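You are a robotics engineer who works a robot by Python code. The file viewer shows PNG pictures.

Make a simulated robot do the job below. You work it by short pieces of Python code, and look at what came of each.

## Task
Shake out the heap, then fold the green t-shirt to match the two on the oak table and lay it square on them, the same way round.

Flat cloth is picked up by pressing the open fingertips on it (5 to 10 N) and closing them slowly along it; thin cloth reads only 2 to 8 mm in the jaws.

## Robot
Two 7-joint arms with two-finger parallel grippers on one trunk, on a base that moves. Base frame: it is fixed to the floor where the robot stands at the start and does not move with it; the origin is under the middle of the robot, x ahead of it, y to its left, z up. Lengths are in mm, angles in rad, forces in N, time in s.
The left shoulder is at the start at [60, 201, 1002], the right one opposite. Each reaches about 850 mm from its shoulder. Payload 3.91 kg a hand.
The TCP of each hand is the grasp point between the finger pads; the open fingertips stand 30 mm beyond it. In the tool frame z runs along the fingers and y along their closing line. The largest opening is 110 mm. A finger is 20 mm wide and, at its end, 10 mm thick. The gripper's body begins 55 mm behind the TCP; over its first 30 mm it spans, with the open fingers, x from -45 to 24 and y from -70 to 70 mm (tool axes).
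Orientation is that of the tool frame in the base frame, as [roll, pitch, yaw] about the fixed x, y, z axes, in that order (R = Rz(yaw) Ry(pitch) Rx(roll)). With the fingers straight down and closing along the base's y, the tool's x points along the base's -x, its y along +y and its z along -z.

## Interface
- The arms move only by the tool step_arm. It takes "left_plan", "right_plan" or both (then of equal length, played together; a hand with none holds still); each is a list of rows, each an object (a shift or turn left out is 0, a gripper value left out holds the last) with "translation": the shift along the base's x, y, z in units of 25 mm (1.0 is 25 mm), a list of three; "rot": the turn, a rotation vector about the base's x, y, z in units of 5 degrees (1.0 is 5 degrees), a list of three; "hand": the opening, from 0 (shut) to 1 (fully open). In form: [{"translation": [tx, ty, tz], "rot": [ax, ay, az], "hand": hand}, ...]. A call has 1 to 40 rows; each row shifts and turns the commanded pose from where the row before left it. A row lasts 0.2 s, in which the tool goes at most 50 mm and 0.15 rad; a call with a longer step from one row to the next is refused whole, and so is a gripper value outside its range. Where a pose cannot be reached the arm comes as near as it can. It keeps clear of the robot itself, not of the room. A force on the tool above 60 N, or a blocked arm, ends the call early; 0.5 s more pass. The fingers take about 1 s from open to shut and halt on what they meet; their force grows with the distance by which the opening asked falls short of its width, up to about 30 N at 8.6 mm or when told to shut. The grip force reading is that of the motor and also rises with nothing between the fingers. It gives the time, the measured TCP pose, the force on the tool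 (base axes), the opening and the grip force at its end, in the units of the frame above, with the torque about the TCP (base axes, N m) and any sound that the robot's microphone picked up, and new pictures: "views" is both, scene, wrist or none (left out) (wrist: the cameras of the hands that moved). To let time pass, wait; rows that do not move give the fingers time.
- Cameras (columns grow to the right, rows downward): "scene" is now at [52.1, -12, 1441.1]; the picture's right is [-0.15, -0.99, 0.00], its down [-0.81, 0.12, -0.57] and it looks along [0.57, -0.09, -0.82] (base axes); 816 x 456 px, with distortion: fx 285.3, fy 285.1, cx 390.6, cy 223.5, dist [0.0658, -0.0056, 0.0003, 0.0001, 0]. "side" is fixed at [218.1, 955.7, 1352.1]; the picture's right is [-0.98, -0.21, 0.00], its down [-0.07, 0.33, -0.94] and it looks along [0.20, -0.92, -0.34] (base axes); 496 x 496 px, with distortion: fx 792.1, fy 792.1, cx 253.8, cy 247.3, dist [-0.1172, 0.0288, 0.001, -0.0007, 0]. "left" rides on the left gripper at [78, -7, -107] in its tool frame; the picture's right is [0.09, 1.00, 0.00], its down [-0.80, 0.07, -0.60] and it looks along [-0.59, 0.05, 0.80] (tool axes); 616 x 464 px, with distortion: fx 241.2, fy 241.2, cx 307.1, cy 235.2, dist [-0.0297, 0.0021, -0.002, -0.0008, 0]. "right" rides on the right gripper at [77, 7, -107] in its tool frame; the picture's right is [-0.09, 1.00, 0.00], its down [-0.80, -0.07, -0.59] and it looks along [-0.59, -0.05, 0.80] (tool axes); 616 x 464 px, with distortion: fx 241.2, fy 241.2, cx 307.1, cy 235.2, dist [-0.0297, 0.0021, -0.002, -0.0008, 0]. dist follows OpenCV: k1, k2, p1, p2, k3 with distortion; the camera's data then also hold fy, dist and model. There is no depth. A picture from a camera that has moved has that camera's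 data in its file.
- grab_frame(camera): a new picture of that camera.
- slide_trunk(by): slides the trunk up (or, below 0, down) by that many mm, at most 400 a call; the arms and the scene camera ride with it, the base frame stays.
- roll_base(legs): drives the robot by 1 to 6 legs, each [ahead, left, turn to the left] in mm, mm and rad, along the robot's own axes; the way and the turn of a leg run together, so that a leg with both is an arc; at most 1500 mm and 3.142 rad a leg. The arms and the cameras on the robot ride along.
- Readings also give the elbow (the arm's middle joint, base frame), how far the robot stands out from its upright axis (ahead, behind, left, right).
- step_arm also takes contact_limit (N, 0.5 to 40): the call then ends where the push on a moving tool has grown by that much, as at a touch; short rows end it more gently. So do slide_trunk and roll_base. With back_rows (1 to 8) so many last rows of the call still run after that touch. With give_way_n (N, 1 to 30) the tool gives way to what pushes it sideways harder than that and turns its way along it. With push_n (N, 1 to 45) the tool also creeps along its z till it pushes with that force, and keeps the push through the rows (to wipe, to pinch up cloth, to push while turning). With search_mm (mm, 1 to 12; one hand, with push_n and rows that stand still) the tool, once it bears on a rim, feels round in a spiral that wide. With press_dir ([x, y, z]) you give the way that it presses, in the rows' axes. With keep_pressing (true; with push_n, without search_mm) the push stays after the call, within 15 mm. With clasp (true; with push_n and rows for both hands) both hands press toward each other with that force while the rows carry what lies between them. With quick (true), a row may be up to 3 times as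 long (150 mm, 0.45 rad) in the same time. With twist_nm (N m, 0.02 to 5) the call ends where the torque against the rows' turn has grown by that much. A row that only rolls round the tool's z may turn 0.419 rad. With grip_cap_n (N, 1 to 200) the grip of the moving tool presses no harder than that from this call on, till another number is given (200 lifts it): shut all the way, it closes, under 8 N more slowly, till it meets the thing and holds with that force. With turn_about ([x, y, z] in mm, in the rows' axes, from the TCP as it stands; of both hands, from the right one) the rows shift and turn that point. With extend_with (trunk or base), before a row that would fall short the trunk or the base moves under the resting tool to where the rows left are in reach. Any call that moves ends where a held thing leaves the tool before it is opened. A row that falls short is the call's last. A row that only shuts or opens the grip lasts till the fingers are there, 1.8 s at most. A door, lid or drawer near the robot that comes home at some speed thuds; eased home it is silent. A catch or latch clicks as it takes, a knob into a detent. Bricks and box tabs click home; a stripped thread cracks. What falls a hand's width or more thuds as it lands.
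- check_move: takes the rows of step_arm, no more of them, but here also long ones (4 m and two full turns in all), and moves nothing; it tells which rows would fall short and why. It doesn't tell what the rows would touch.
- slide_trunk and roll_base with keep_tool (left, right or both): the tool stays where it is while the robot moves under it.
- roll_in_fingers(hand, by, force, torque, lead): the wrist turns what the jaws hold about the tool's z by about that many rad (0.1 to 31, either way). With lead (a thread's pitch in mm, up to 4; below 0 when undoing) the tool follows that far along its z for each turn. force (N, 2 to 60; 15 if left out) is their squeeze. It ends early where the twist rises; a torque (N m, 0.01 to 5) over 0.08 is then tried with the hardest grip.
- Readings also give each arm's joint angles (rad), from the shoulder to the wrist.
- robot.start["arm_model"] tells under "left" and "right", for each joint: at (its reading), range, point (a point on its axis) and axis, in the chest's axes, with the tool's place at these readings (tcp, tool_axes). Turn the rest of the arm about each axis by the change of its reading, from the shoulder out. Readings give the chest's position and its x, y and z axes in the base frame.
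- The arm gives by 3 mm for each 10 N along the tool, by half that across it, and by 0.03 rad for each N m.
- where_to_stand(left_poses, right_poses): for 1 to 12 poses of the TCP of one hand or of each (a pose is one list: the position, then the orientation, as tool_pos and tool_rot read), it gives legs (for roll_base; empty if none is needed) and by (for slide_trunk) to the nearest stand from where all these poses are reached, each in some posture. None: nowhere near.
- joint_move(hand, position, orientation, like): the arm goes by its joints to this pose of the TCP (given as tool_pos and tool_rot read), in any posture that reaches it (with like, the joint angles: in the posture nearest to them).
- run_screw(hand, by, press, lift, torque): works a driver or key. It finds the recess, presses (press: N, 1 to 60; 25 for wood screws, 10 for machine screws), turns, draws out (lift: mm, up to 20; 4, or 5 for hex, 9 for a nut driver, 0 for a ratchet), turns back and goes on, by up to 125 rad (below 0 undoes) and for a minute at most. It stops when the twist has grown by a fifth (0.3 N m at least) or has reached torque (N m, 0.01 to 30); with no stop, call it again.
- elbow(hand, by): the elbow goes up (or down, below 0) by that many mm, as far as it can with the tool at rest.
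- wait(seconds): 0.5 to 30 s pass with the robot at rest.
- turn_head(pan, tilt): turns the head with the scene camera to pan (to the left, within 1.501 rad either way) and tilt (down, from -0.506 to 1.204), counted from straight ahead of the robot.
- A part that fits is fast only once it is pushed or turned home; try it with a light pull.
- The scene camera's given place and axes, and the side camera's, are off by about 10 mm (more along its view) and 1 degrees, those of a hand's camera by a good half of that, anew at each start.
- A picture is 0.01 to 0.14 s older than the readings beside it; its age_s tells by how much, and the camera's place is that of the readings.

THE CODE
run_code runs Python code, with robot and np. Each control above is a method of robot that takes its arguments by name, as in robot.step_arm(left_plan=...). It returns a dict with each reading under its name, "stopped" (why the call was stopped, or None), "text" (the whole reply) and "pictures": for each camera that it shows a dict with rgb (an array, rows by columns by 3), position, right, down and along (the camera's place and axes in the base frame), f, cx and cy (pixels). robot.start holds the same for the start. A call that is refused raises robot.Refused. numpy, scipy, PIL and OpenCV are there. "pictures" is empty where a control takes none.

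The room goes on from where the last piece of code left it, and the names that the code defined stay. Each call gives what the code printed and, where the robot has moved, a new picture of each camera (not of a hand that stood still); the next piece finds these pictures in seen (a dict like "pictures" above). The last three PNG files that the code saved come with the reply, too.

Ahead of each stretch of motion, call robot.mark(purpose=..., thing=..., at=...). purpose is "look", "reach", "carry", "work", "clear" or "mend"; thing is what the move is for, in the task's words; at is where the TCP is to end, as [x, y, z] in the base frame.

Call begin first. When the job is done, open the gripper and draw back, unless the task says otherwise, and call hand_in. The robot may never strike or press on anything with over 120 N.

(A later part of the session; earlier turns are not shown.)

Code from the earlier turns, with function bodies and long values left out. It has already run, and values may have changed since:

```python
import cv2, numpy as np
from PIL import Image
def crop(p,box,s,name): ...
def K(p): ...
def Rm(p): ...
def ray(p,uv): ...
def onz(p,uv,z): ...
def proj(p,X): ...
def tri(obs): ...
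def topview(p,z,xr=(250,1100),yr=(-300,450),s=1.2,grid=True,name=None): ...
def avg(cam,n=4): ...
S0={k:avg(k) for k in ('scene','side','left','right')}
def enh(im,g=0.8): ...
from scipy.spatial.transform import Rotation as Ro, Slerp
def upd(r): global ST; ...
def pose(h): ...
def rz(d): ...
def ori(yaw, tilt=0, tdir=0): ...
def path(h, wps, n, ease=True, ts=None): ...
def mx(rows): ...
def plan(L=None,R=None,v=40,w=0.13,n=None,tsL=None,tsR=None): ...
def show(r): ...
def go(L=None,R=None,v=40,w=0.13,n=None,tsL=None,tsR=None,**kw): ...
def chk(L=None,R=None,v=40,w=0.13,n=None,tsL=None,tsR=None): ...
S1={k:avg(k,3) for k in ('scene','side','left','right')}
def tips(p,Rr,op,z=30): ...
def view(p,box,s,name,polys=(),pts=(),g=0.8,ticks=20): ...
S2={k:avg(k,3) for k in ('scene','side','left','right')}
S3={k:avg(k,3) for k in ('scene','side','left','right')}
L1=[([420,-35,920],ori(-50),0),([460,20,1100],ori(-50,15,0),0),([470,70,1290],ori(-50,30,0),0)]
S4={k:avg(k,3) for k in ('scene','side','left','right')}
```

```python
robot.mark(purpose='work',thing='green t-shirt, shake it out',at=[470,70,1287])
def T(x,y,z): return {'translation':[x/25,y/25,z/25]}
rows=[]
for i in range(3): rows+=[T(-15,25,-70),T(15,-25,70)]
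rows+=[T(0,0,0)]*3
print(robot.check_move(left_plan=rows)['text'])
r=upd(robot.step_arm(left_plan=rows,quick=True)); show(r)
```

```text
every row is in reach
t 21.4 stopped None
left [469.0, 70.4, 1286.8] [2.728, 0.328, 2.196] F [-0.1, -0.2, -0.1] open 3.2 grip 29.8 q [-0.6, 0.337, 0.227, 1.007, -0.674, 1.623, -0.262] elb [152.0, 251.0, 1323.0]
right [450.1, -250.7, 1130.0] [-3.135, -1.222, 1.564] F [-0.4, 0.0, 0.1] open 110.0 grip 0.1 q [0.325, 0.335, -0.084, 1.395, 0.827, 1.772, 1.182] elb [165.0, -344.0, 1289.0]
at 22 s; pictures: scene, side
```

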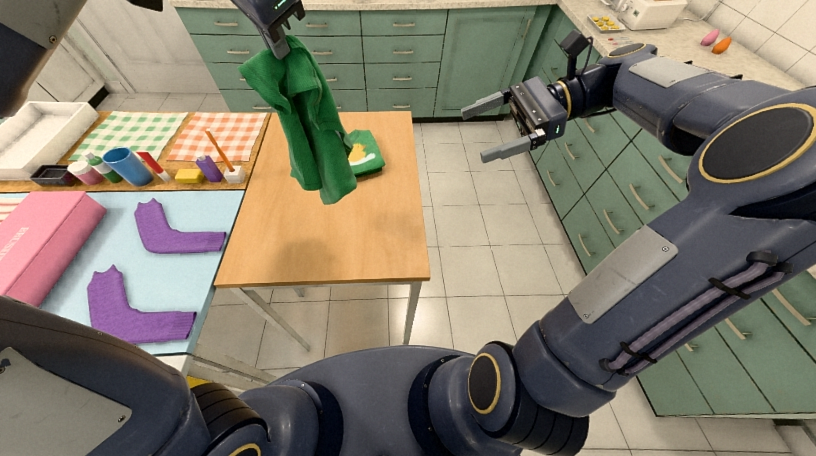

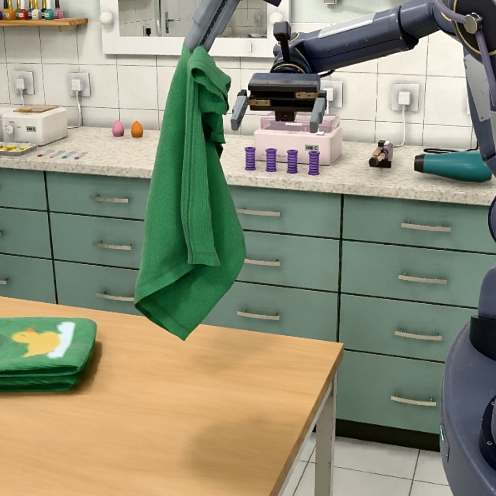

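```python
S5={k:avg(k,3) for k in ('scene','side','left','right')}
def montage(items,name,r=12,s=8,cols=6):
    tiles=[]
    for lab,p,(u,v) in items:
        M=np.array([[s,0,-(u-r)*s],[0,s,-(v-r)*s]],float)
        t=cv2.warpAffine(enh(p['rgb']),M,(2*r*s,2*r*s),flags=cv2.INTER_CUBIC)
        c=r*s
        for a,b in(((c-30,c),(c-6,c)),((c+6,c),(c+30,c)),((c,c-30),(c,c-6)),((c,c+6),(c,c+30))): cv2.line(t,a,b,(255,0,0),1)
        cv2.putText(t,lab,(2,12),0,0.42,(0,0,255),1,cv2.LINE_AA); cv2.rectangle(t,(0,0),(2*c-1,2*c-1),(0,0,0),1)
        tiles.append(t)
    while len(tiles)%cols: tiles.append(np.zeros_like(tiles[0]))
    Image.fromarray(np.vstack([np.hstack(tiles[i:i+cols]) for i in range(0,len(tiles),cols)])).save(name)
SS=[S0,S1,S2,S3,S4,S5]
OBS={'NR':[(0,'scene',430.2,277.6),(0,'side',343.5,343.8),(0,'right',283,45),(0,'left',80.5,38),(1,'left',164,165),(2,'left',126,203),(3,'left',136,232),(1,'right',256,283),(4,'left',50,53)],
'NL':[(0,'scene',214.5,284.3),(0,'left',426,109),(1,'right',284,134)],
'FL':[(0,'scene',271.5,112.7),(1,'right',519,125),(4,'left',423,101)],
'eye':[(0,'scene',358.5,146.5),(0,'side',23.5,335.5),(1,'right',478,206.7),(1,'left',517.5,333)],
'tail':[(0,'scene',337.3,155.3),(0,'side',22.5,357),(1,'right',449.5,184.5),(1,'left',567,300)],
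'sock':[(0,'scene',226,232),(0,'left',408,167),(0,'scene',226,232)][:2],
'sock2':[(0,'scene',196,312),(0,'left',457,62),(4,'right',266,132)],
'tipL':[(0,'left',229,186),(0,'left',401,200),(1,'left',280,188),(1,'left',352,194),(3,'left',290.5,189),(3,'left',345,193),(0,'right',208,201),(0,'right',391,186)]}
montage([(f'{k} {i}{c}',SS[i][c],(u,v)) for k,l in OBS.items() for i,c,u,v in l],'a.png',cols=7)
```

```text
at 25 s; pictures: a.png
```

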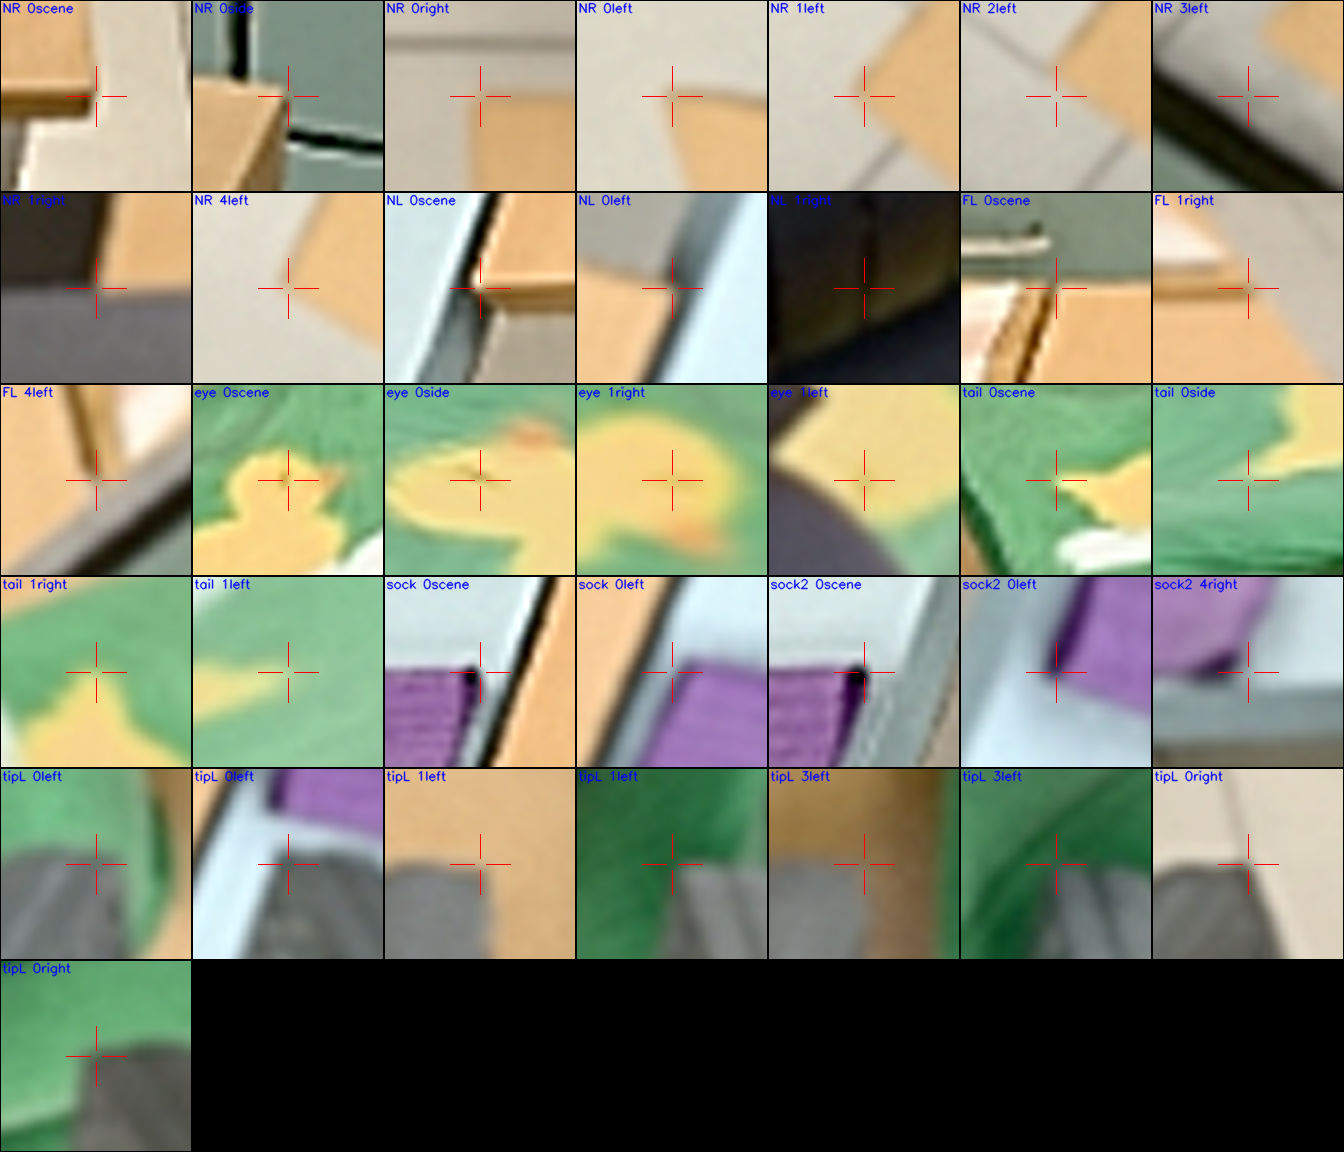

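```python
from scipy.optimize import least_squares
OBS={'NR':[(0,'scene',430.0,277.0),(0,'side',343.5,343.0),(0,'right',281.5,44.9),(0,'left',79.3,37.1),(1,'left',162.3,165),(2,'left',124.6,199.5),(3,'left',136.9,224.8),(4,'left',48.6,52.6)],
'NL':[(0,'scene',213.5,284.3),(0,'left',426,109.4),(4,'right',285,134.3)],
'FL':[(0,'scene',271.4,112.1),(1,'right',520.7,126.3),(4,'left',422.5,101.6)],
'eye':[(0,'scene',358.1,146.3),(0,'side',22.4,334.7),(1,'right',478.3,206.9),(1,'left',517.4,333.2)],
'tail':[(0,'scene',337.3,155.3),(0,'side',20.5,356.5),(1,'right',449.7,184),(1,'left',567.5,300)],
'sock2':[(0,'scene',196,311.3),(0,'left',456,62.5),(4,'right',265.3,130)],
'sh':[(0,'scene',390,244.3),(0,'side',267.6,356),(0,'right',360.3,126.5),(1,'left',306,174),(0,'left',159.5,119.3)]}
def PR(p,e): return np.array(p,float),Ro.from_euler('xyz',e)
L0=PR(robot.start['left_tool_pos'],robot.start['left_tool_rot']);R0_=PR(robot.start['right_tool_pos'],robot.start['right_tool_rot'])
Lp1=PR([427.9,-61.7,900.3],[3.14,-0.003,2.272]);Lp2=PR([424.9,-61.4,838.4],[3.135,0,2.264]);Lp3=PR([409.1,-42.8,838.5],[-3.136,.002,2.272]);Lp4=PR([469.4,70.2,1286.8],[2.728,.328,2.196]);Rp1=PR([449.6,-250.9,1129.9],[-3.135,-1.222,1.564])
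W=lambda pr,x:pr[0]+pr[1].apply(x)
KN=[(0,'left',W(L0,[9,-55,30]),(231.5,185)),(0,'left',W(L0,[9,55,30]),(400,198.5)),(1,'left',W(Lp1,[9,-23.1,30]),(281.3,188.2)),(1,'left',W(Lp1,[9,23.1,30]),(352.5,193.8)),
(3,'left',W(Lp3,[9,-17,30]),(290.8,188.6)),(3,'left',W(Lp3,[9,17,30]),(345,193)),(0,'right',W(R0_,[9,-55,30]),(208.5,201.3)),(0,'right',W(R0_,[9,55,30]),(389.5,185)),
(2,'side',W(Lp2,[0,-28,30]),(285.2,356.3)),(3,'side',W(Lp3,[0,-22,30]),(290.3,363.8))]
CAMS=['scene','side','left','right']; CAL={c:np.zeros(6) for c in CAMS}
def cal(p,c,d=None):
    d=CAL[c] if d is None else d
    q=dict(p);Rr=Rm(p);q['position']=np.array(p['position'])+Rr.T@d[:3]
    Rn=Ro.from_rotvec(np.radians(d[3:])).as_matrix()@Rr
    q['right'],q['down'],q['along']=Rn;return q
def BA(extra=None):
    names=list(OBS)
    x0=np.r_[np.zeros(24),np.concatenate([tri([(SS[i][c],(u,v)) for i,c,u,v in OBS[n]])[0] for n in names])]
    def res(x):
        D={c:x[6*i:6*i+6] for i,c in enumerate(CAMS)};Xs=dict(zip(names,x[24:].reshape(-1,3)));o=[]
        for n in names:
            for i,c,u,v in OBS[n]: o+=list((proj(cal(SS[i][c],c,D[c]),Xs[n])[0]-[u,v])/0.8)
        for i,c,X,uv in KN: o+=list((proj(cal(SS[i][c],c,D[c]),X)[0]-uv)/1.0)
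        o+=[(Xs['NR'][2]-Xs['NL'][2])/1,(Xs['NR'][2]-Xs['FL'][2])/1]
        for c in CAMS:
            k=1 if c in('scene','side') else .6
            o+=list(D[c]/(k*np.array([7,7,10,.7,.7,.7])))
        if extra: o+=extra(Xs)
        return np.array(o)
    s=least_squares(res,x0,loss='soft_l1')
    for i,c in enumerate(CAMS): CAL[c]=s.x[6*i:6*i+6]; print(c,CAL[c].round(2))
    Xs=dict(zip(names,s.x[24:].reshape(-1,3)))
    for n in names: print(n,Xs[n].round(1),[np.linalg.norm(proj(cal(SS[i][c],c),Xs[n])[0]-[u,v]).round(1) for i,c,u,v in OBS[n]])
    print([(proj(cal(SS[i][c],c),X)[0]-uv).round(1).tolist() for i,c,X,uv in KN]);return Xs
Xs=BA()
C=lambda S:{c:cal(S[c],c) for c in S}
c5=C(S5);c0=C(S0)
a=view(c5['side'],(160,20,360,150),5,None,polys=tips(*Lp4,3)+tips(*Rp1,110))
b=view(c0['side'],(160,150,360,280),5,None,polys=tips(*L0,110)+tips(*R0_,110))
Image.fromarray(np.vstack([a,b])).save('a.png')
a=view(c5['scene'],(240,20,540,170),4,None,polys=tips(*Lp4,3)+tips(*Rp1,110))
b=view(c0['scene'],(180,130,480,210),4,None,polys=tips(*L0,110)+tips(*R0_,110))
Image.fromarray(np.vstack([a,b])).save('b.png')
```

```text
scene [ 3.22 -3.3  -6.63 -0.    0.01  1.06]
side [-0.1   1.1  27.67 -0.13  0.39 -0.11]
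left [-3.75  1.79 -6.21  0.01  0.56  0.07]
right [ 4.62 -0.65  5.06 -0.26  0.23 -0.37]
NR [ 328.5 -160.8  797.5] [np.float64(1.4), np.float64(0.6), np.float64(0.7), np.float64(0.2), np.float64(0.2), np.float64(0.4), np.float64(0.2), np.float64(0.6)]
NL [379.  353.7 797.6] [np.float64(0.2), np.float64(0.2), np.float64(0.7)]
FL [1054.2  287.9  797.3] [np.float64(0.3), np.float64(0.5), np.float64(0.8)]
eye [786.4 -17.  832.8] [np.float64(0.5), np.float64(0.3), np.float64(0.7), np.float64(0.4)]
tail [752.9  50.3 833.9] [np.float64(0.2), np.float64(0.4), np.float64(1.0), np.float64(0.5)]
sock2 [315.5 370.5 807.5] [np.float64(0.1), np.float64(0.1), np.float64(0.3)]
sh [426.5 -67.9 811.4] [np.float64(1.4), np.float64(0.5), np.float64(0.7), np.float64(1.7), np.float64(1.2)]
[[1.1, -0.3], [-0.4, -0.2], [0.0, 0.0], [-0.7, 0.1], [-0.2, 0.3], [-2.6, 0.2], [0.9, -0.1], [-0.2, 0.4], [-0.1, -0.1], [-0.1, -0.0]]
at 25 s; pictures: a.png, b.png
```

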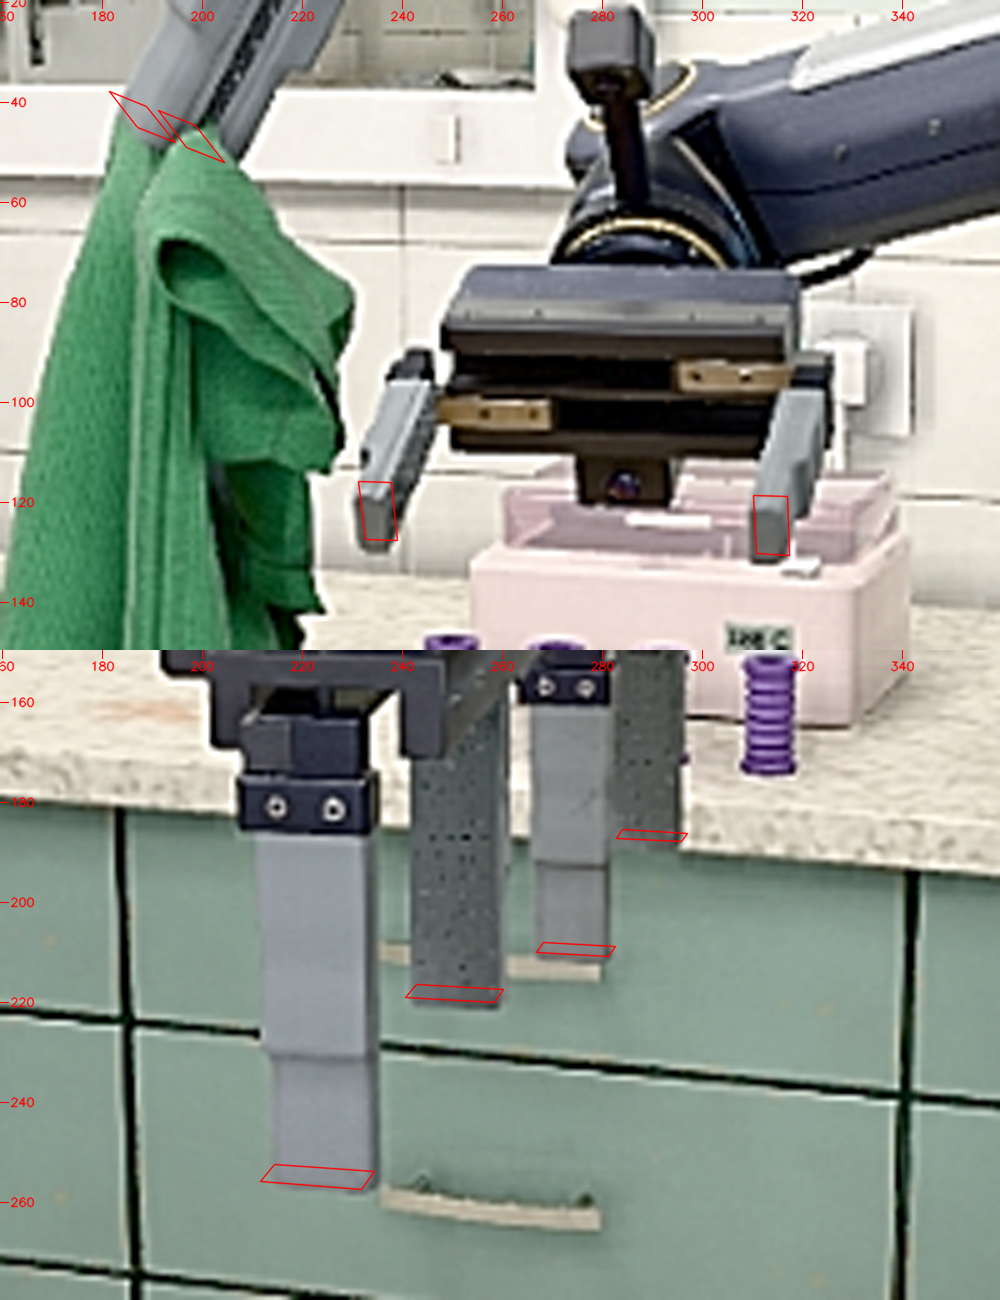

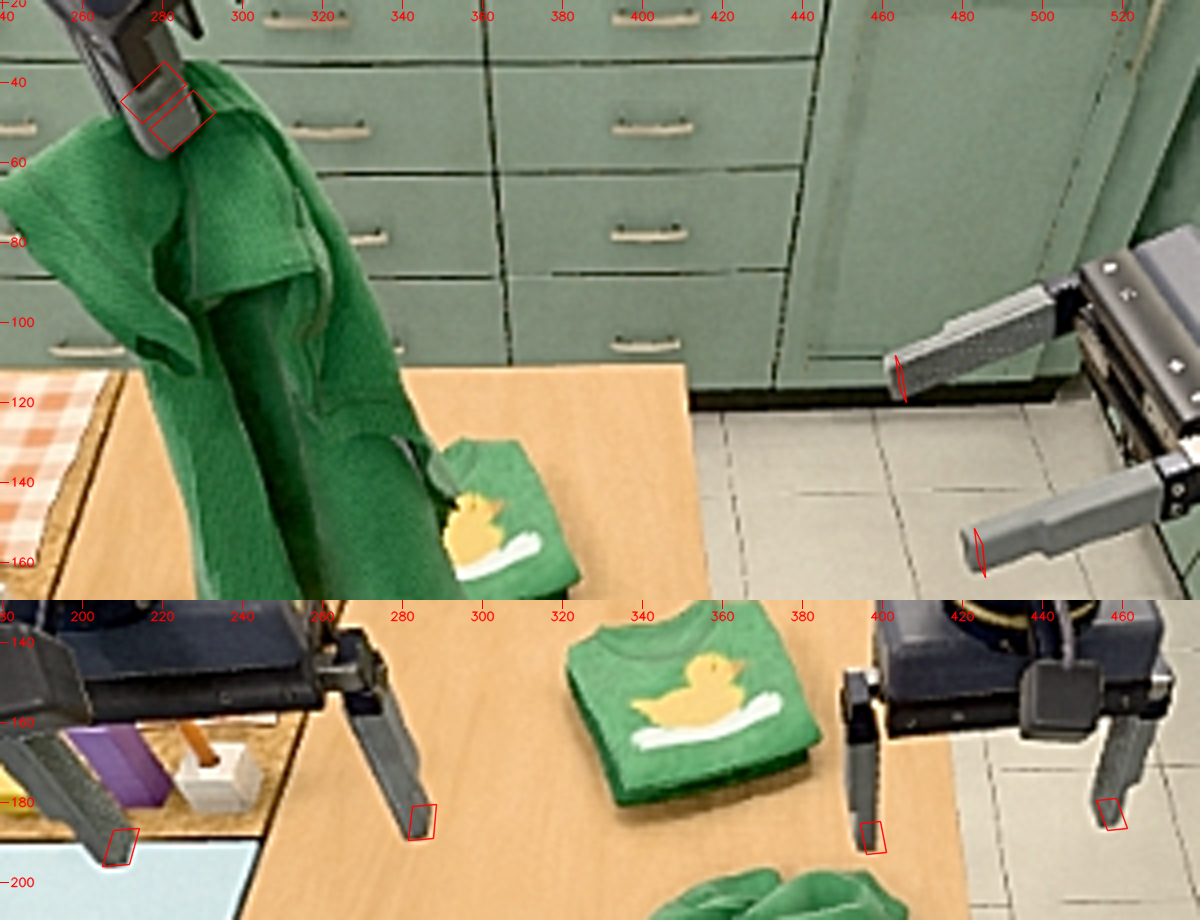

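```python
KN+=[(0,'scene',W(L0,[0,60,30]),(208.5,191)),(0,'scene',W(L0,[0,-60,30]),(284.3,185)),(0,'scene',W(R0_,[0,60,30]),(396.3,188)),(0,'scene',W(R0_,[0,-60,30]),(456.3,182.5)),
(5,'scene',W(Rp1,[0,60,30]),(463,113.5)),(5,'scene',W(Rp1,[0,-60,30]),(482,156.5)),(5,'scene',W(Lp4,[0,-6.6,30]),(283,50.5)),
(0,'side',W(L0,[0,60,30]),(224,254)),(0,'side',W(L0,[0,-60,30]),(251,218.5)),(0,'side',W(R0_,[0,60,30]),(274,209)),(0,'side',W(R0_,[0,-60,30]),(289,184.7)),(5,'side',W(Rp1,[0,60,30]),(234.6,123)),(5,'side',W(Rp1,[0,-60,30]),(313.6,126))]
Xs=BA()
c5=C(S5)
view(c5['right'],(270,0,410,180),6,'a.png',g=0.65)
view(c5['left'],(160,0,380,240),4.5,'b.png',g=0.65)
view(c5['scene'],(230,25,370,210),6,'c.png',g=0.6)
```

```text
scene [ 7.83 -1.9  -7.55 -0.07  0.26  0.9 ]
side [-2.96  3.26 24.05 -0.26  0.24 -0.16]
left [-3.75  1.75 -6.47  0.04  0.58  0.01]
right [ 4.34 -0.61  4.72 -0.26  0.16 -0.37]
NR [ 328.2 -160.8  797.5] [np.float64(1.0), np.float64(0.8), np.float64(0.9), np.float64(0.2), np.float64(0.2), np.float64(0.3), np.float64(0.3), np.float64(0.5)]
NL [379.2 354.  797.5] [np.float64(0.1), np.float64(0.2), np.float64(0.6)]
FL [1055.9  288.   797.3] [np.float64(0.4), np.float64(0.4), np.float64(0.9)]
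eye [787.1 -17.4 832.9] [np.float64(0.4), np.float64(0.3), np.float64(0.8), np.float64(0.4)]
tail [753.7  50.2 833.9] [np.float64(0.1), np.float64(0.5), np.float64(1.1), np.float64(0.4)]
sock2 [315.7 371.2 806.7] [np.float64(0.2), np.float64(0.1), np.float64(0.4)]
sh [426.4 -67.9 811.3] [np.float64(1.9), np.float64(0.5), np.float64(0.9), np.float64(1.5), np.float64(1.1)]
[[1.3, -0.2], [-0.5, -0.3], [0.1, 0.1], [-0.8, 0.0], [-0.2, 0.4], [-2.6, 0.1], [1.2, -0.1], [-0.3, 0.4], [-0.2, -0.1], [-0.2, -0.2], [0.4, 0.2], [-0.4, -0.1], [0.2, 0.5], [-0.2, -0.1], [-0.0, 0.2], [0.7, 0.5], [-0.1, -0.5], [-0.1, 0.3], [-0.2, -0.5], [0.4, 0.6], [0.4, 2.3], [0.2, -0.6], [-0.4, -0.8]]
at 25 s; pictures: a.png, b.png, c.png
```

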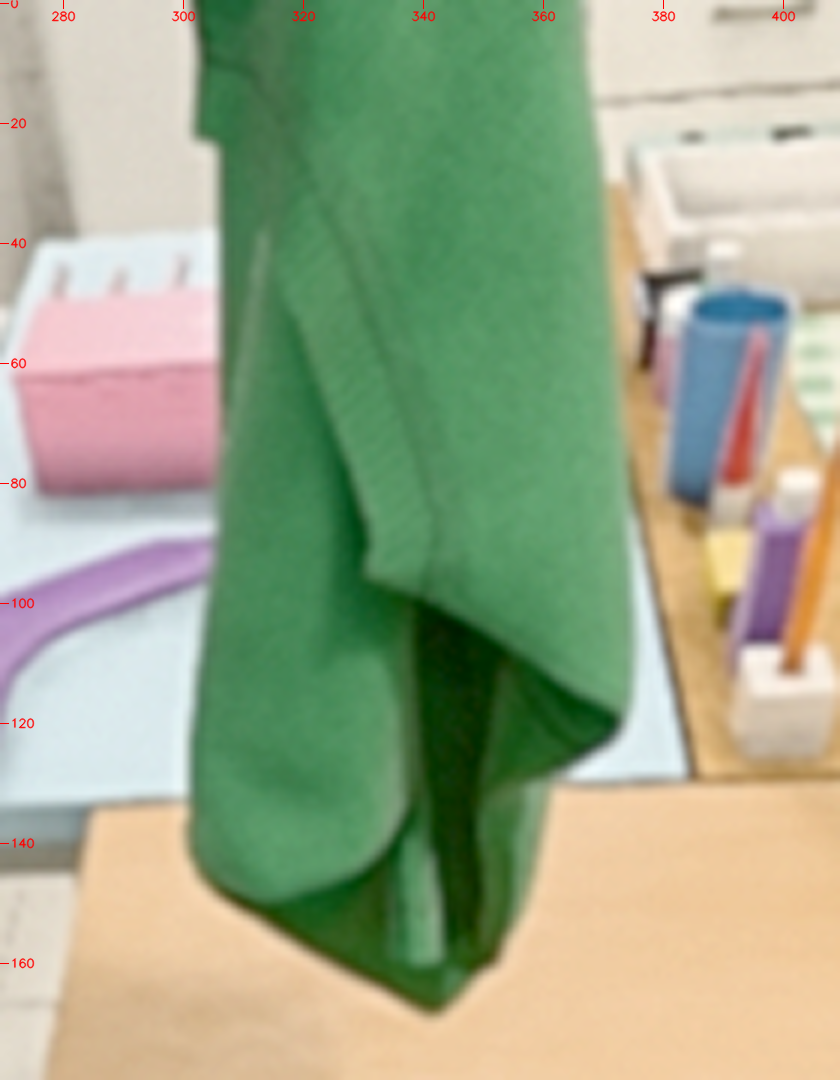

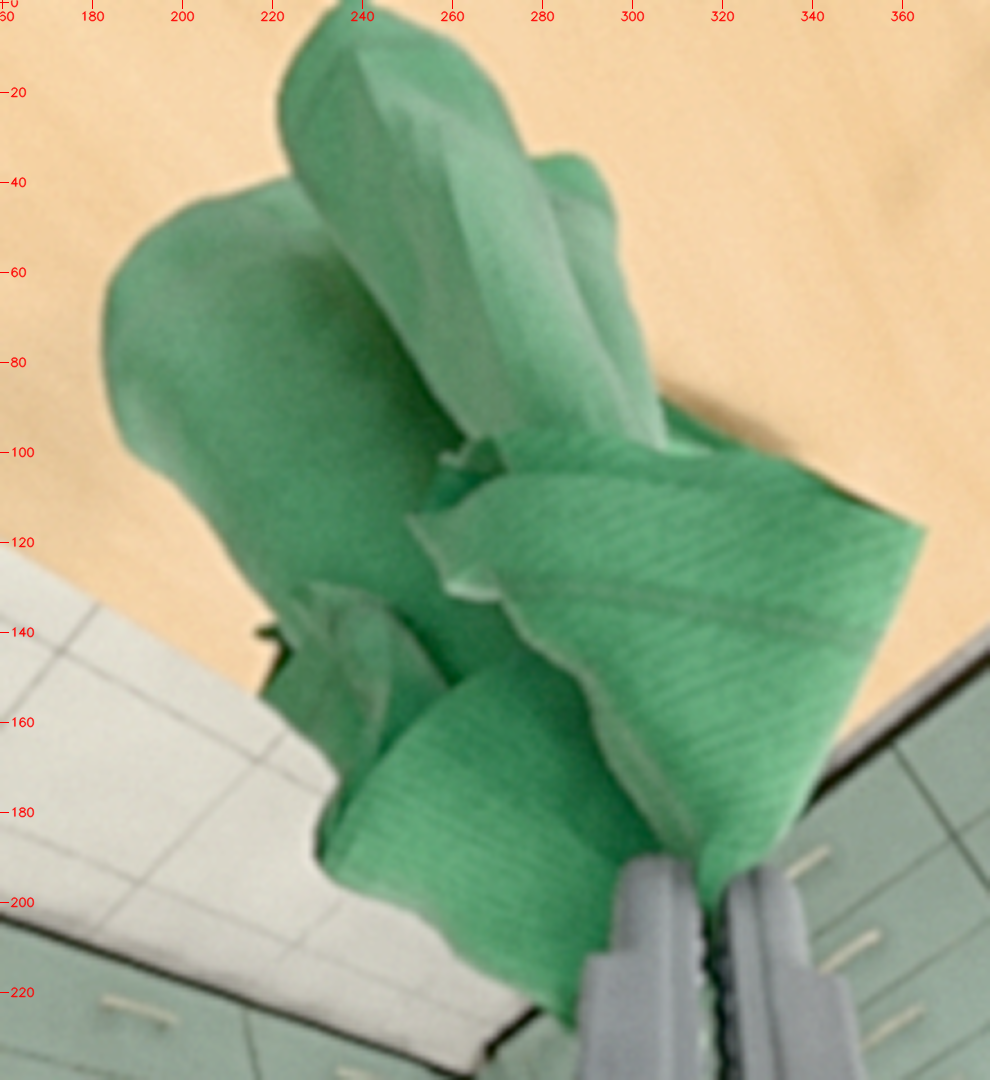

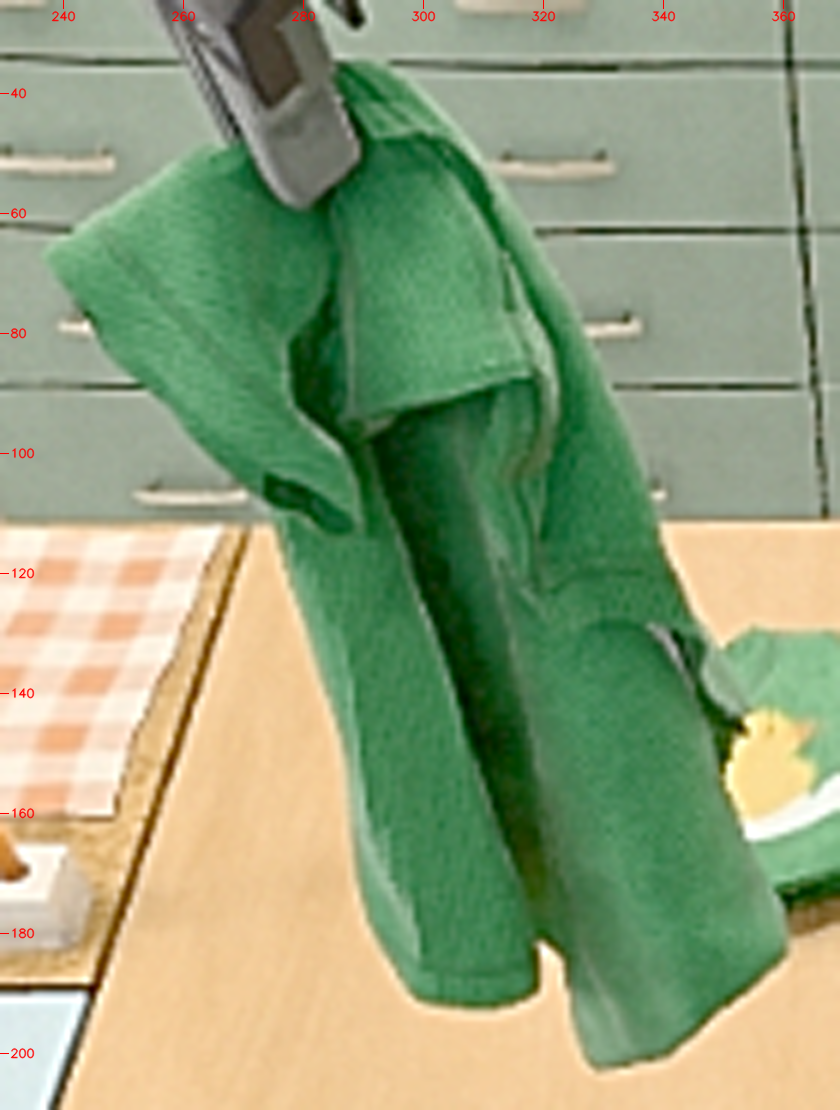

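```python
view(c5['side'],(120,30,270,350),3.6,'a.png',g=0.6)
def t2(S,**kw): return tri([(S[c],uv) for c,uv in kw.items()])
print('collar a',t2(c5,right=(302,22),scene=(318,127),side=(223,141)))
print('collar b',t2(c5,right=(330.5,95),scene=(353.5,146)))
print('lowest',t2(c5,right=(342,168),side=(185,340)))
print('bulge',t2(c5,right=(302,143),side=(245,257)),t2(c5,scene=(328,202),side=(245,257)))
print('far',t2(c5,right=(372,120),scene=(353.5,146)))
print('hem near',t2(c5,scene=(298,190),side=(188,262)))
print('cuff',t2(c5,scene=(237,67),side=(192,68),left=(365,117)))
# epipolar lines of right-camera features in the other views
for nm,uv in (('b',(330.5,95)),('far',(372,120)),('bul',(310,149))):
    o,d=ray(c5['right'],uv)
    for t in (330,370,410,450,490):
        X=o+d*t; print(nm,X.round(),proj(c5['scene'],X)[0].round(),proj(c5['side'],X)[0].round(),proj(c5['left'],X)[0].round())
```

```text
collar a (array([ 460.9,   41.4, 1146.8]), [3.4, 3.7, 1.5])
collar b (array([ 488.9,  -10.7, 1082.5]), [1.1, 1.1])
lowest (array([512.4,  64.9, 894.1]), [4.6, 4.6])
bulge (array([441.5,  19.7, 994.9]), [2.5, 2.5]) (array([ 428.4,   52.7, 1004.7]), [3.7, 3.7])
far (array([ 544.5,   -8.6, 1039.8]), [1.5, 1.5])
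hem near (array([ 475.7,  113.1, 1009.9]), [12.8, 12.8])
cuff (array([ 470.7,  127.7, 1244.3]), [1.4, 2.2, 3.0])
b [ 487.  -26. 1089.] [362. 144.] [216. 174.] [208. 149.]
b [ 490.   10. 1071.] [344. 152.] [207. 194.] [224. 120.]
b [ 493.   45. 1054.] [327. 159.] [197. 216.] [241.  89.]
b [ 496.   81. 1036.] [311. 166.] [186. 239.] [258.  58.]
b [ 499.  117. 1018.] [295. 173.] [175. 263.] [275.  27.]
far [ 535.  -48. 1065.] [371. 137.] [186. 185.] [229. 165.]
far [ 544.  -14. 1045.] [356. 143.] [173. 207.] [244. 142.]
far [ 553.   19. 1024.] [341. 150.] [159. 229.] [260. 120.]
far [ 561.   52. 1004.] [328. 155.] [144. 252.] [275.  99.]
far [570.  85. 983.] [315. 161.] [129. 276.] [289.  78.]
bul [ 457.  -56. 1039.] [380. 173.] [244. 206.] [169. 131.]
bul [ 457.  -24. 1015.] [365. 183.] [239. 230.] [179. 101.]
bul [456.   8. 991.] [350. 192.] [234. 256.] [190.  71.]
bul [456.  40. 967.] [337. 201.] [229. 282.] [200.  40.]
bul [455.  73. 943.] [324. 209.] [223. 310.] [211.   9.]
at 25 s; pictures: a.png
```

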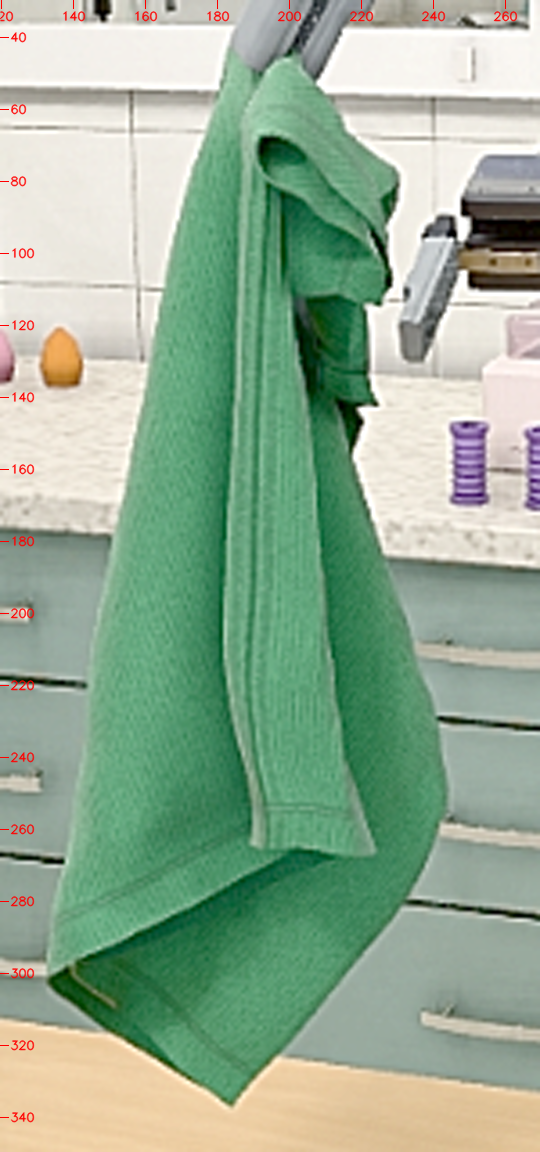

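```python
robot.mark(purpose='work',thing='green t-shirt, hold it higher to take its hem corner',at=[470,70,1397])
r=upd(robot.slide_trunk(by=110)); show(r); print(r['chest position'])
def oriz(z,up=(0,0,1)):
    z=np.array(z,float);z/=np.linalg.norm(z);x=np.array(up,float);x-=z*(x@z);x/=np.linalg.norm(x)
    return Ro.from_matrix(np.array([x,np.cross(z,x),z]).T)
def dirv(az,el): az,el=np.radians([az,el]);return np.array([np.cos(az)*np.cos(el),np.sin(az)*np.cos(el),np.sin(el)])
G=np.array([500,58,1024.])
for az in (15,25,35):
    d=dirv(az,25)
    chk(None,[([420,-130,1090],oriz(dirv(55,0)),70),(G-80*d,oriz(d),60),(G,oriz(d),60)])
S6={k:avg(k,3) for k in ('scene','side','right')};c6=C(S6)
view(c6['side'],(110,0,280,280),4,'a.png',g=0.6)
```

```text
t 26.6 stopped None
left [469.5, 70.5, 1396.4] [2.728, 0.328, 2.196] F [-0.1, 0.1, -0.2] open 3.2 grip 29.9 q [-0.588, 0.339, 0.246, 1.005, -0.682, 1.627, -0.26] elb [153.0, 252.0, 1431.9]
right [450.8, -250.8, 1239.1] [-3.135, -1.222, 1.562] F [0.0, 0.2, -0.2] open 110.0 grip 0.0 q [0.325, 0.337, -0.084, 1.393, 0.827, 1.77, 1.182] elb [166.0, -344.0, 1399.0]
[2.0, -0.8, 1110.9]
17 rows: every row is in reach
16 rows: every row is in reach
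17 rows: every row is in reach
at 27 s; pictures: scene, right, left, side, a.png
```

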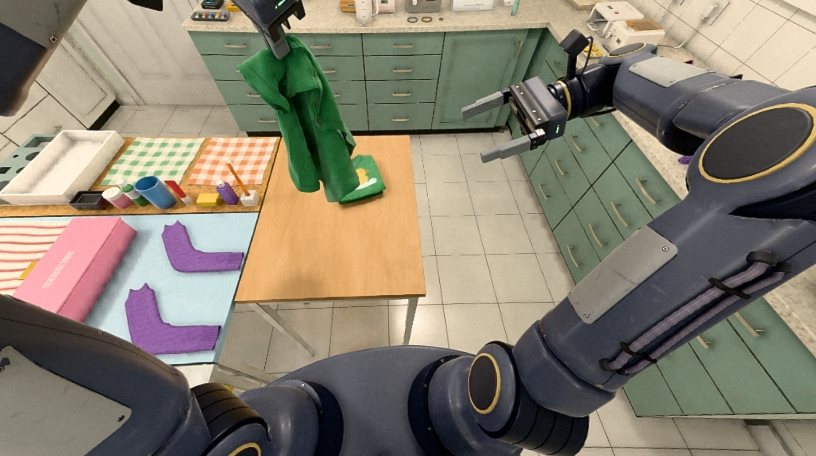

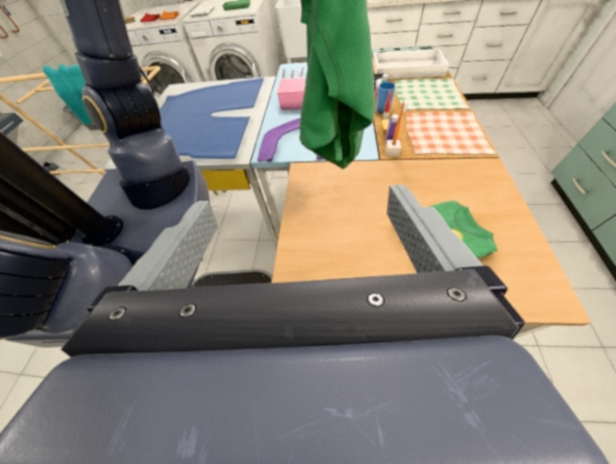

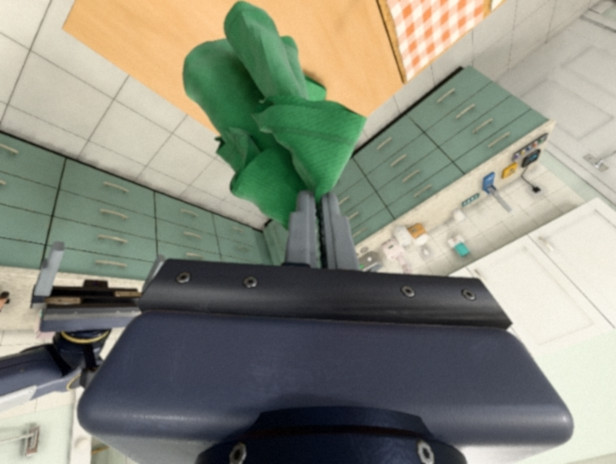

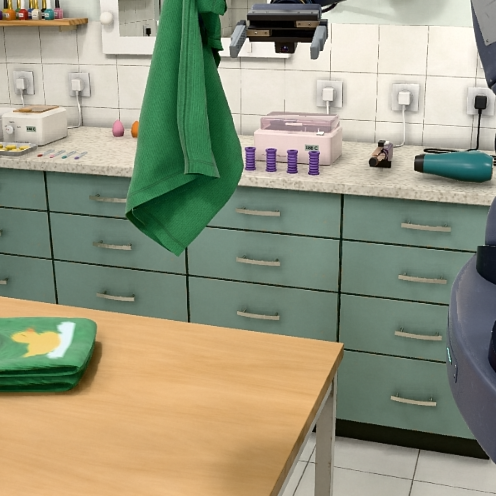

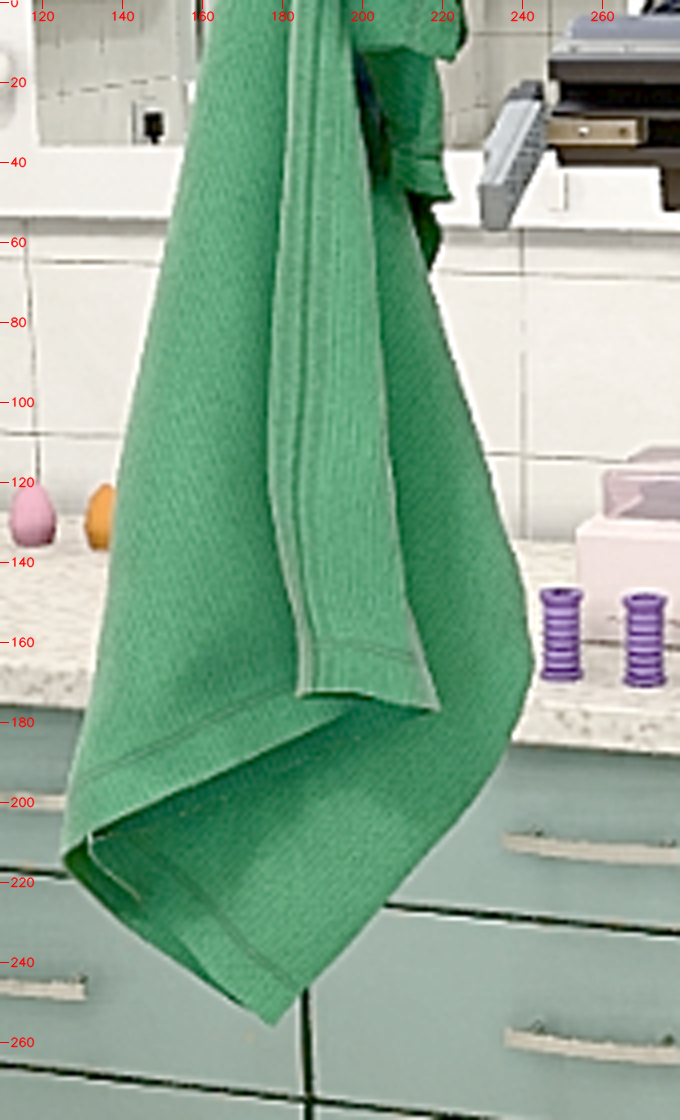

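```python
def gmask(im):
    h=cv2.cvtColor(im,cv2.COLOR_RGB2HSV);return ((h[...,0]>52)&(h[...,0]<80)&(h[...,1]>100)).astype(np.uint8)
def lowest(p,box):
    x0,y0,x1,y1=box;m=cv2.morphologyEx(gmask(p['rgb'])[y0:y1,x0:x1],cv2.MORPH_OPEN,np.ones((2,2)));v,u=np.nonzero(m);k=v>=v.max()-1
    return (u[k].mean()+x0,v.max()+y0)
for i in range(3):
    a=cal(robot.grab_frame(camera='side')['pictures']['side'],'side');b=cal(robot.grab_frame(camera='right')['pictures']['right'],'right')
    ua,ub=lowest(a,(110,100,280,290)),lowest(b,(290,100,380,200));print(ua,ub,tri([(a,ua),(b,ub)]))
Cn=tri([(a,ua),(b,ub)])[0]
G=Cn+[-14,-6,19]; d=dirv(22,25)
robot.mark(purpose='reach',thing='green t-shirt, lowest hem corner',at=G.tolist())
r=go(None,[([420,-130,1090],oriz(dirv(55,0)),70),(G-85*d,oriz(d),60)])
```

```text
(np.float64(187.5), np.int64(285)) (np.float64(344.0), np.int64(165)) (array([510. ,  89.5, 984.3]), [16.3, 16.3])
(np.float64(187.5), np.int64(284)) (np.float64(344.1818181818182), np.int64(165)) (array([510.3,  88.4, 985.1]), [16.3, 16.3])
(np.float64(272.5), np.int64(286)) (np.float64(344.1818181818182), np.int64(165)) (array([458.9,  64.4, 991.8]), [65.8, 65.8])
t 29.9 stopped None
left [468.7, 70.9, 1397.1] [2.728, 0.328, 2.196] F [-0.4, 0.0, -0.2] open 3.2 grip 30.5 q [-0.588, 0.337, 0.246, 1.011, -0.682, 1.625, -0.257] elb [153.0, 253.0, 1433.0]
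right [387.9, -20.9, 1006.1] [0.089, -1.265, -2.677] F [-0.5, 0.5, -0.1] open 60.0 grip 0.0 q [0.283, 1.384, 0.279, 2.375, 2.241, 1.873, -0.976] elb [379.0, -310.0, 1139.0]
at 30 s; pictures: scene, right, side
```

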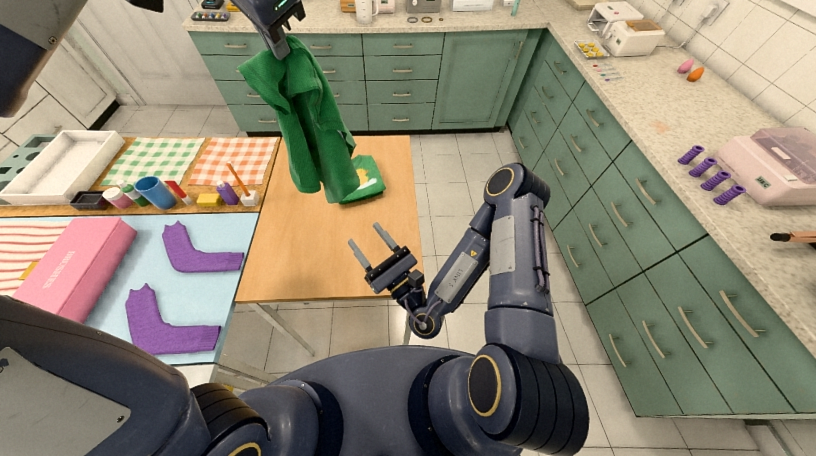

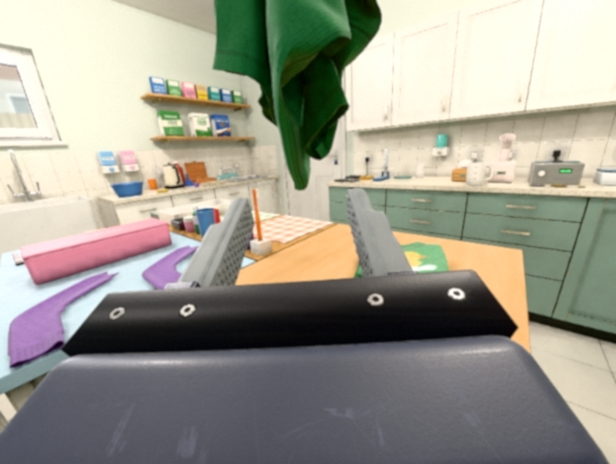

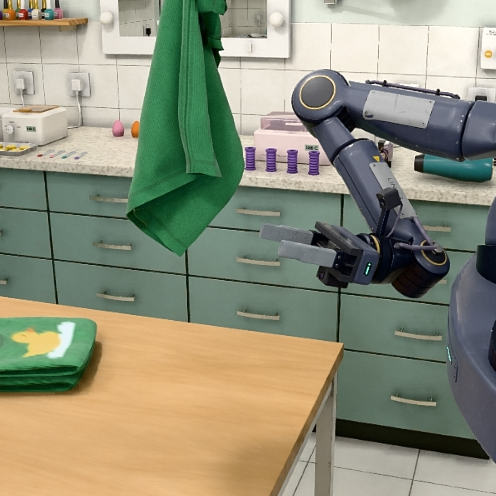

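```python
def snap(cams=('scene','side','left','right'),n=3): return C({k:avg(k,n) for k in cams})
c7=snap(('side','right','scene'))
p,Rr=pose('right')
view(c7['right'],(200,0,400,240),4.5,'a.png',g=0.5,polys=tips(p,Rr,60))
view(c7['side'],(110,140,330,290),5,'b.png',g=0.6,polys=tips(p,Rr,60))
print(t2(c7,side=(178.5,255),right=(302,190)))
```

```text
(array([ 512.8,   63.3, 1008.3]), [0.8, 0.8])
at 30 s; pictures: a.png, b.png
```

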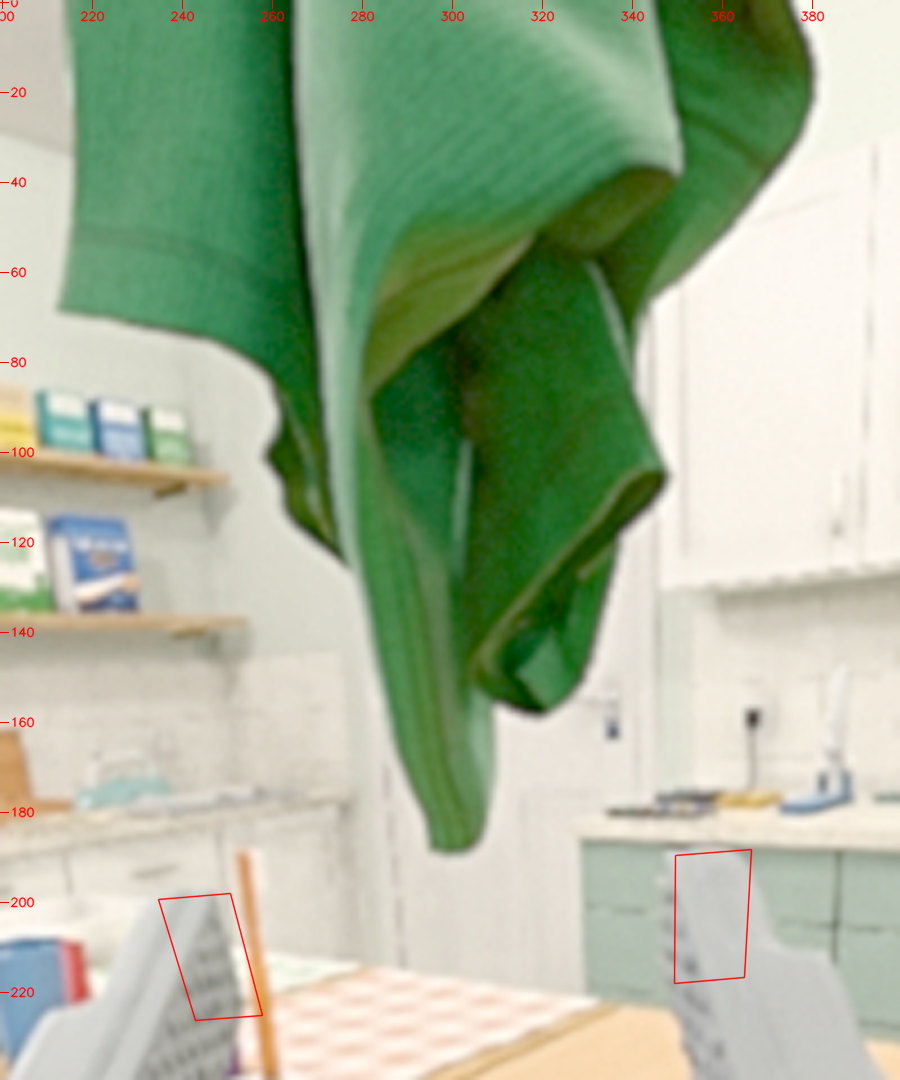

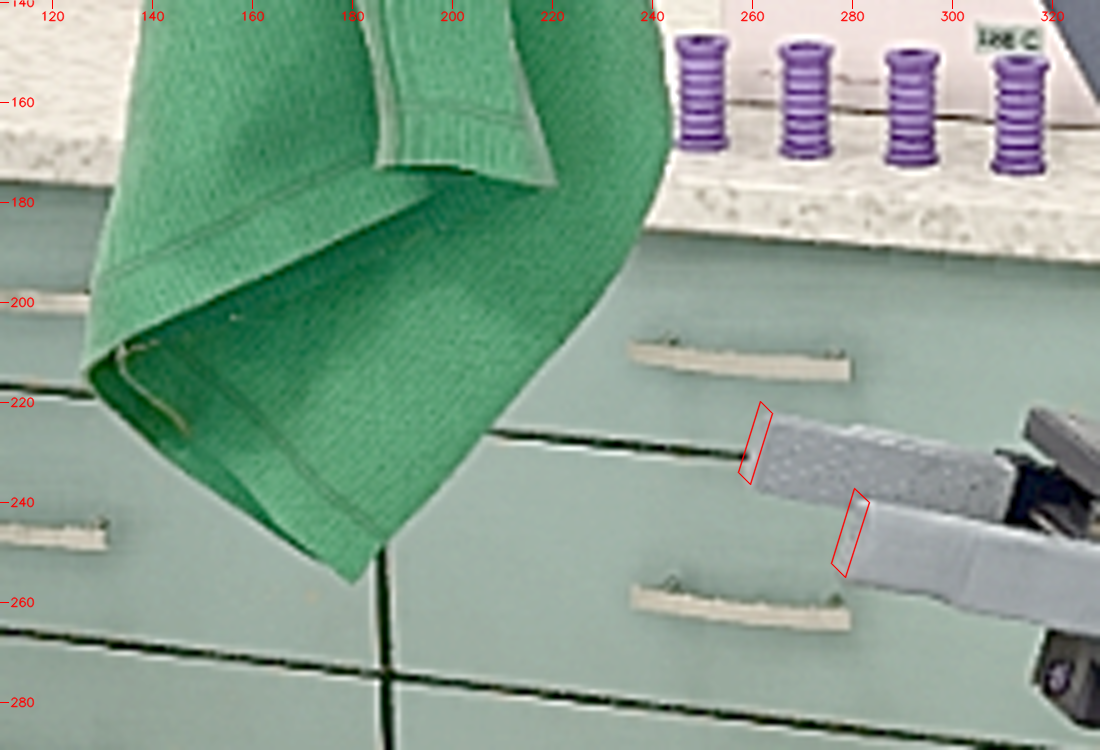

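```python
print(t2(c7,side=(180.5,255.5),right=(301,189)),t2(c7,side=(194,241.5),right=(296,158)),t2(c7,side=(215,217),right=(287,112)))
pts=[]
for uv in ((320,158),(347,105),(304,148)):
    o,d=ray(c7['right'],uv); pts+=[o+d*t for t in range(220,361,20)]
    print(uv,(o+d*220).round(),(o+d*360).round())
view(c6['right'],(290,70,390,180),9,'a.png',g=0.5,pts=pts,ticks=10)
view(c7['side'],(110,140,260,290),6,'b.png',g=0.6,pts=pts)
```

```text
(array([ 510.5,   63.4, 1008.8]), [1.7, 1.7]) (array([ 494.8,   59. , 1034.7]), [9.5, 9.5]) (array([ 469.2,   46.7, 1068.3]), [13.6, 13.6])
(320, 158) [ 481.   19. 1043.] [ 602.   90. 1040.]
(347, 105) [ 489.   -3. 1082.] [ 615.   54. 1104.]
(304, 148) [ 474.   31. 1052.] [ 590.  108. 1055.]
at 30 s; pictures: a.png, b.png
```

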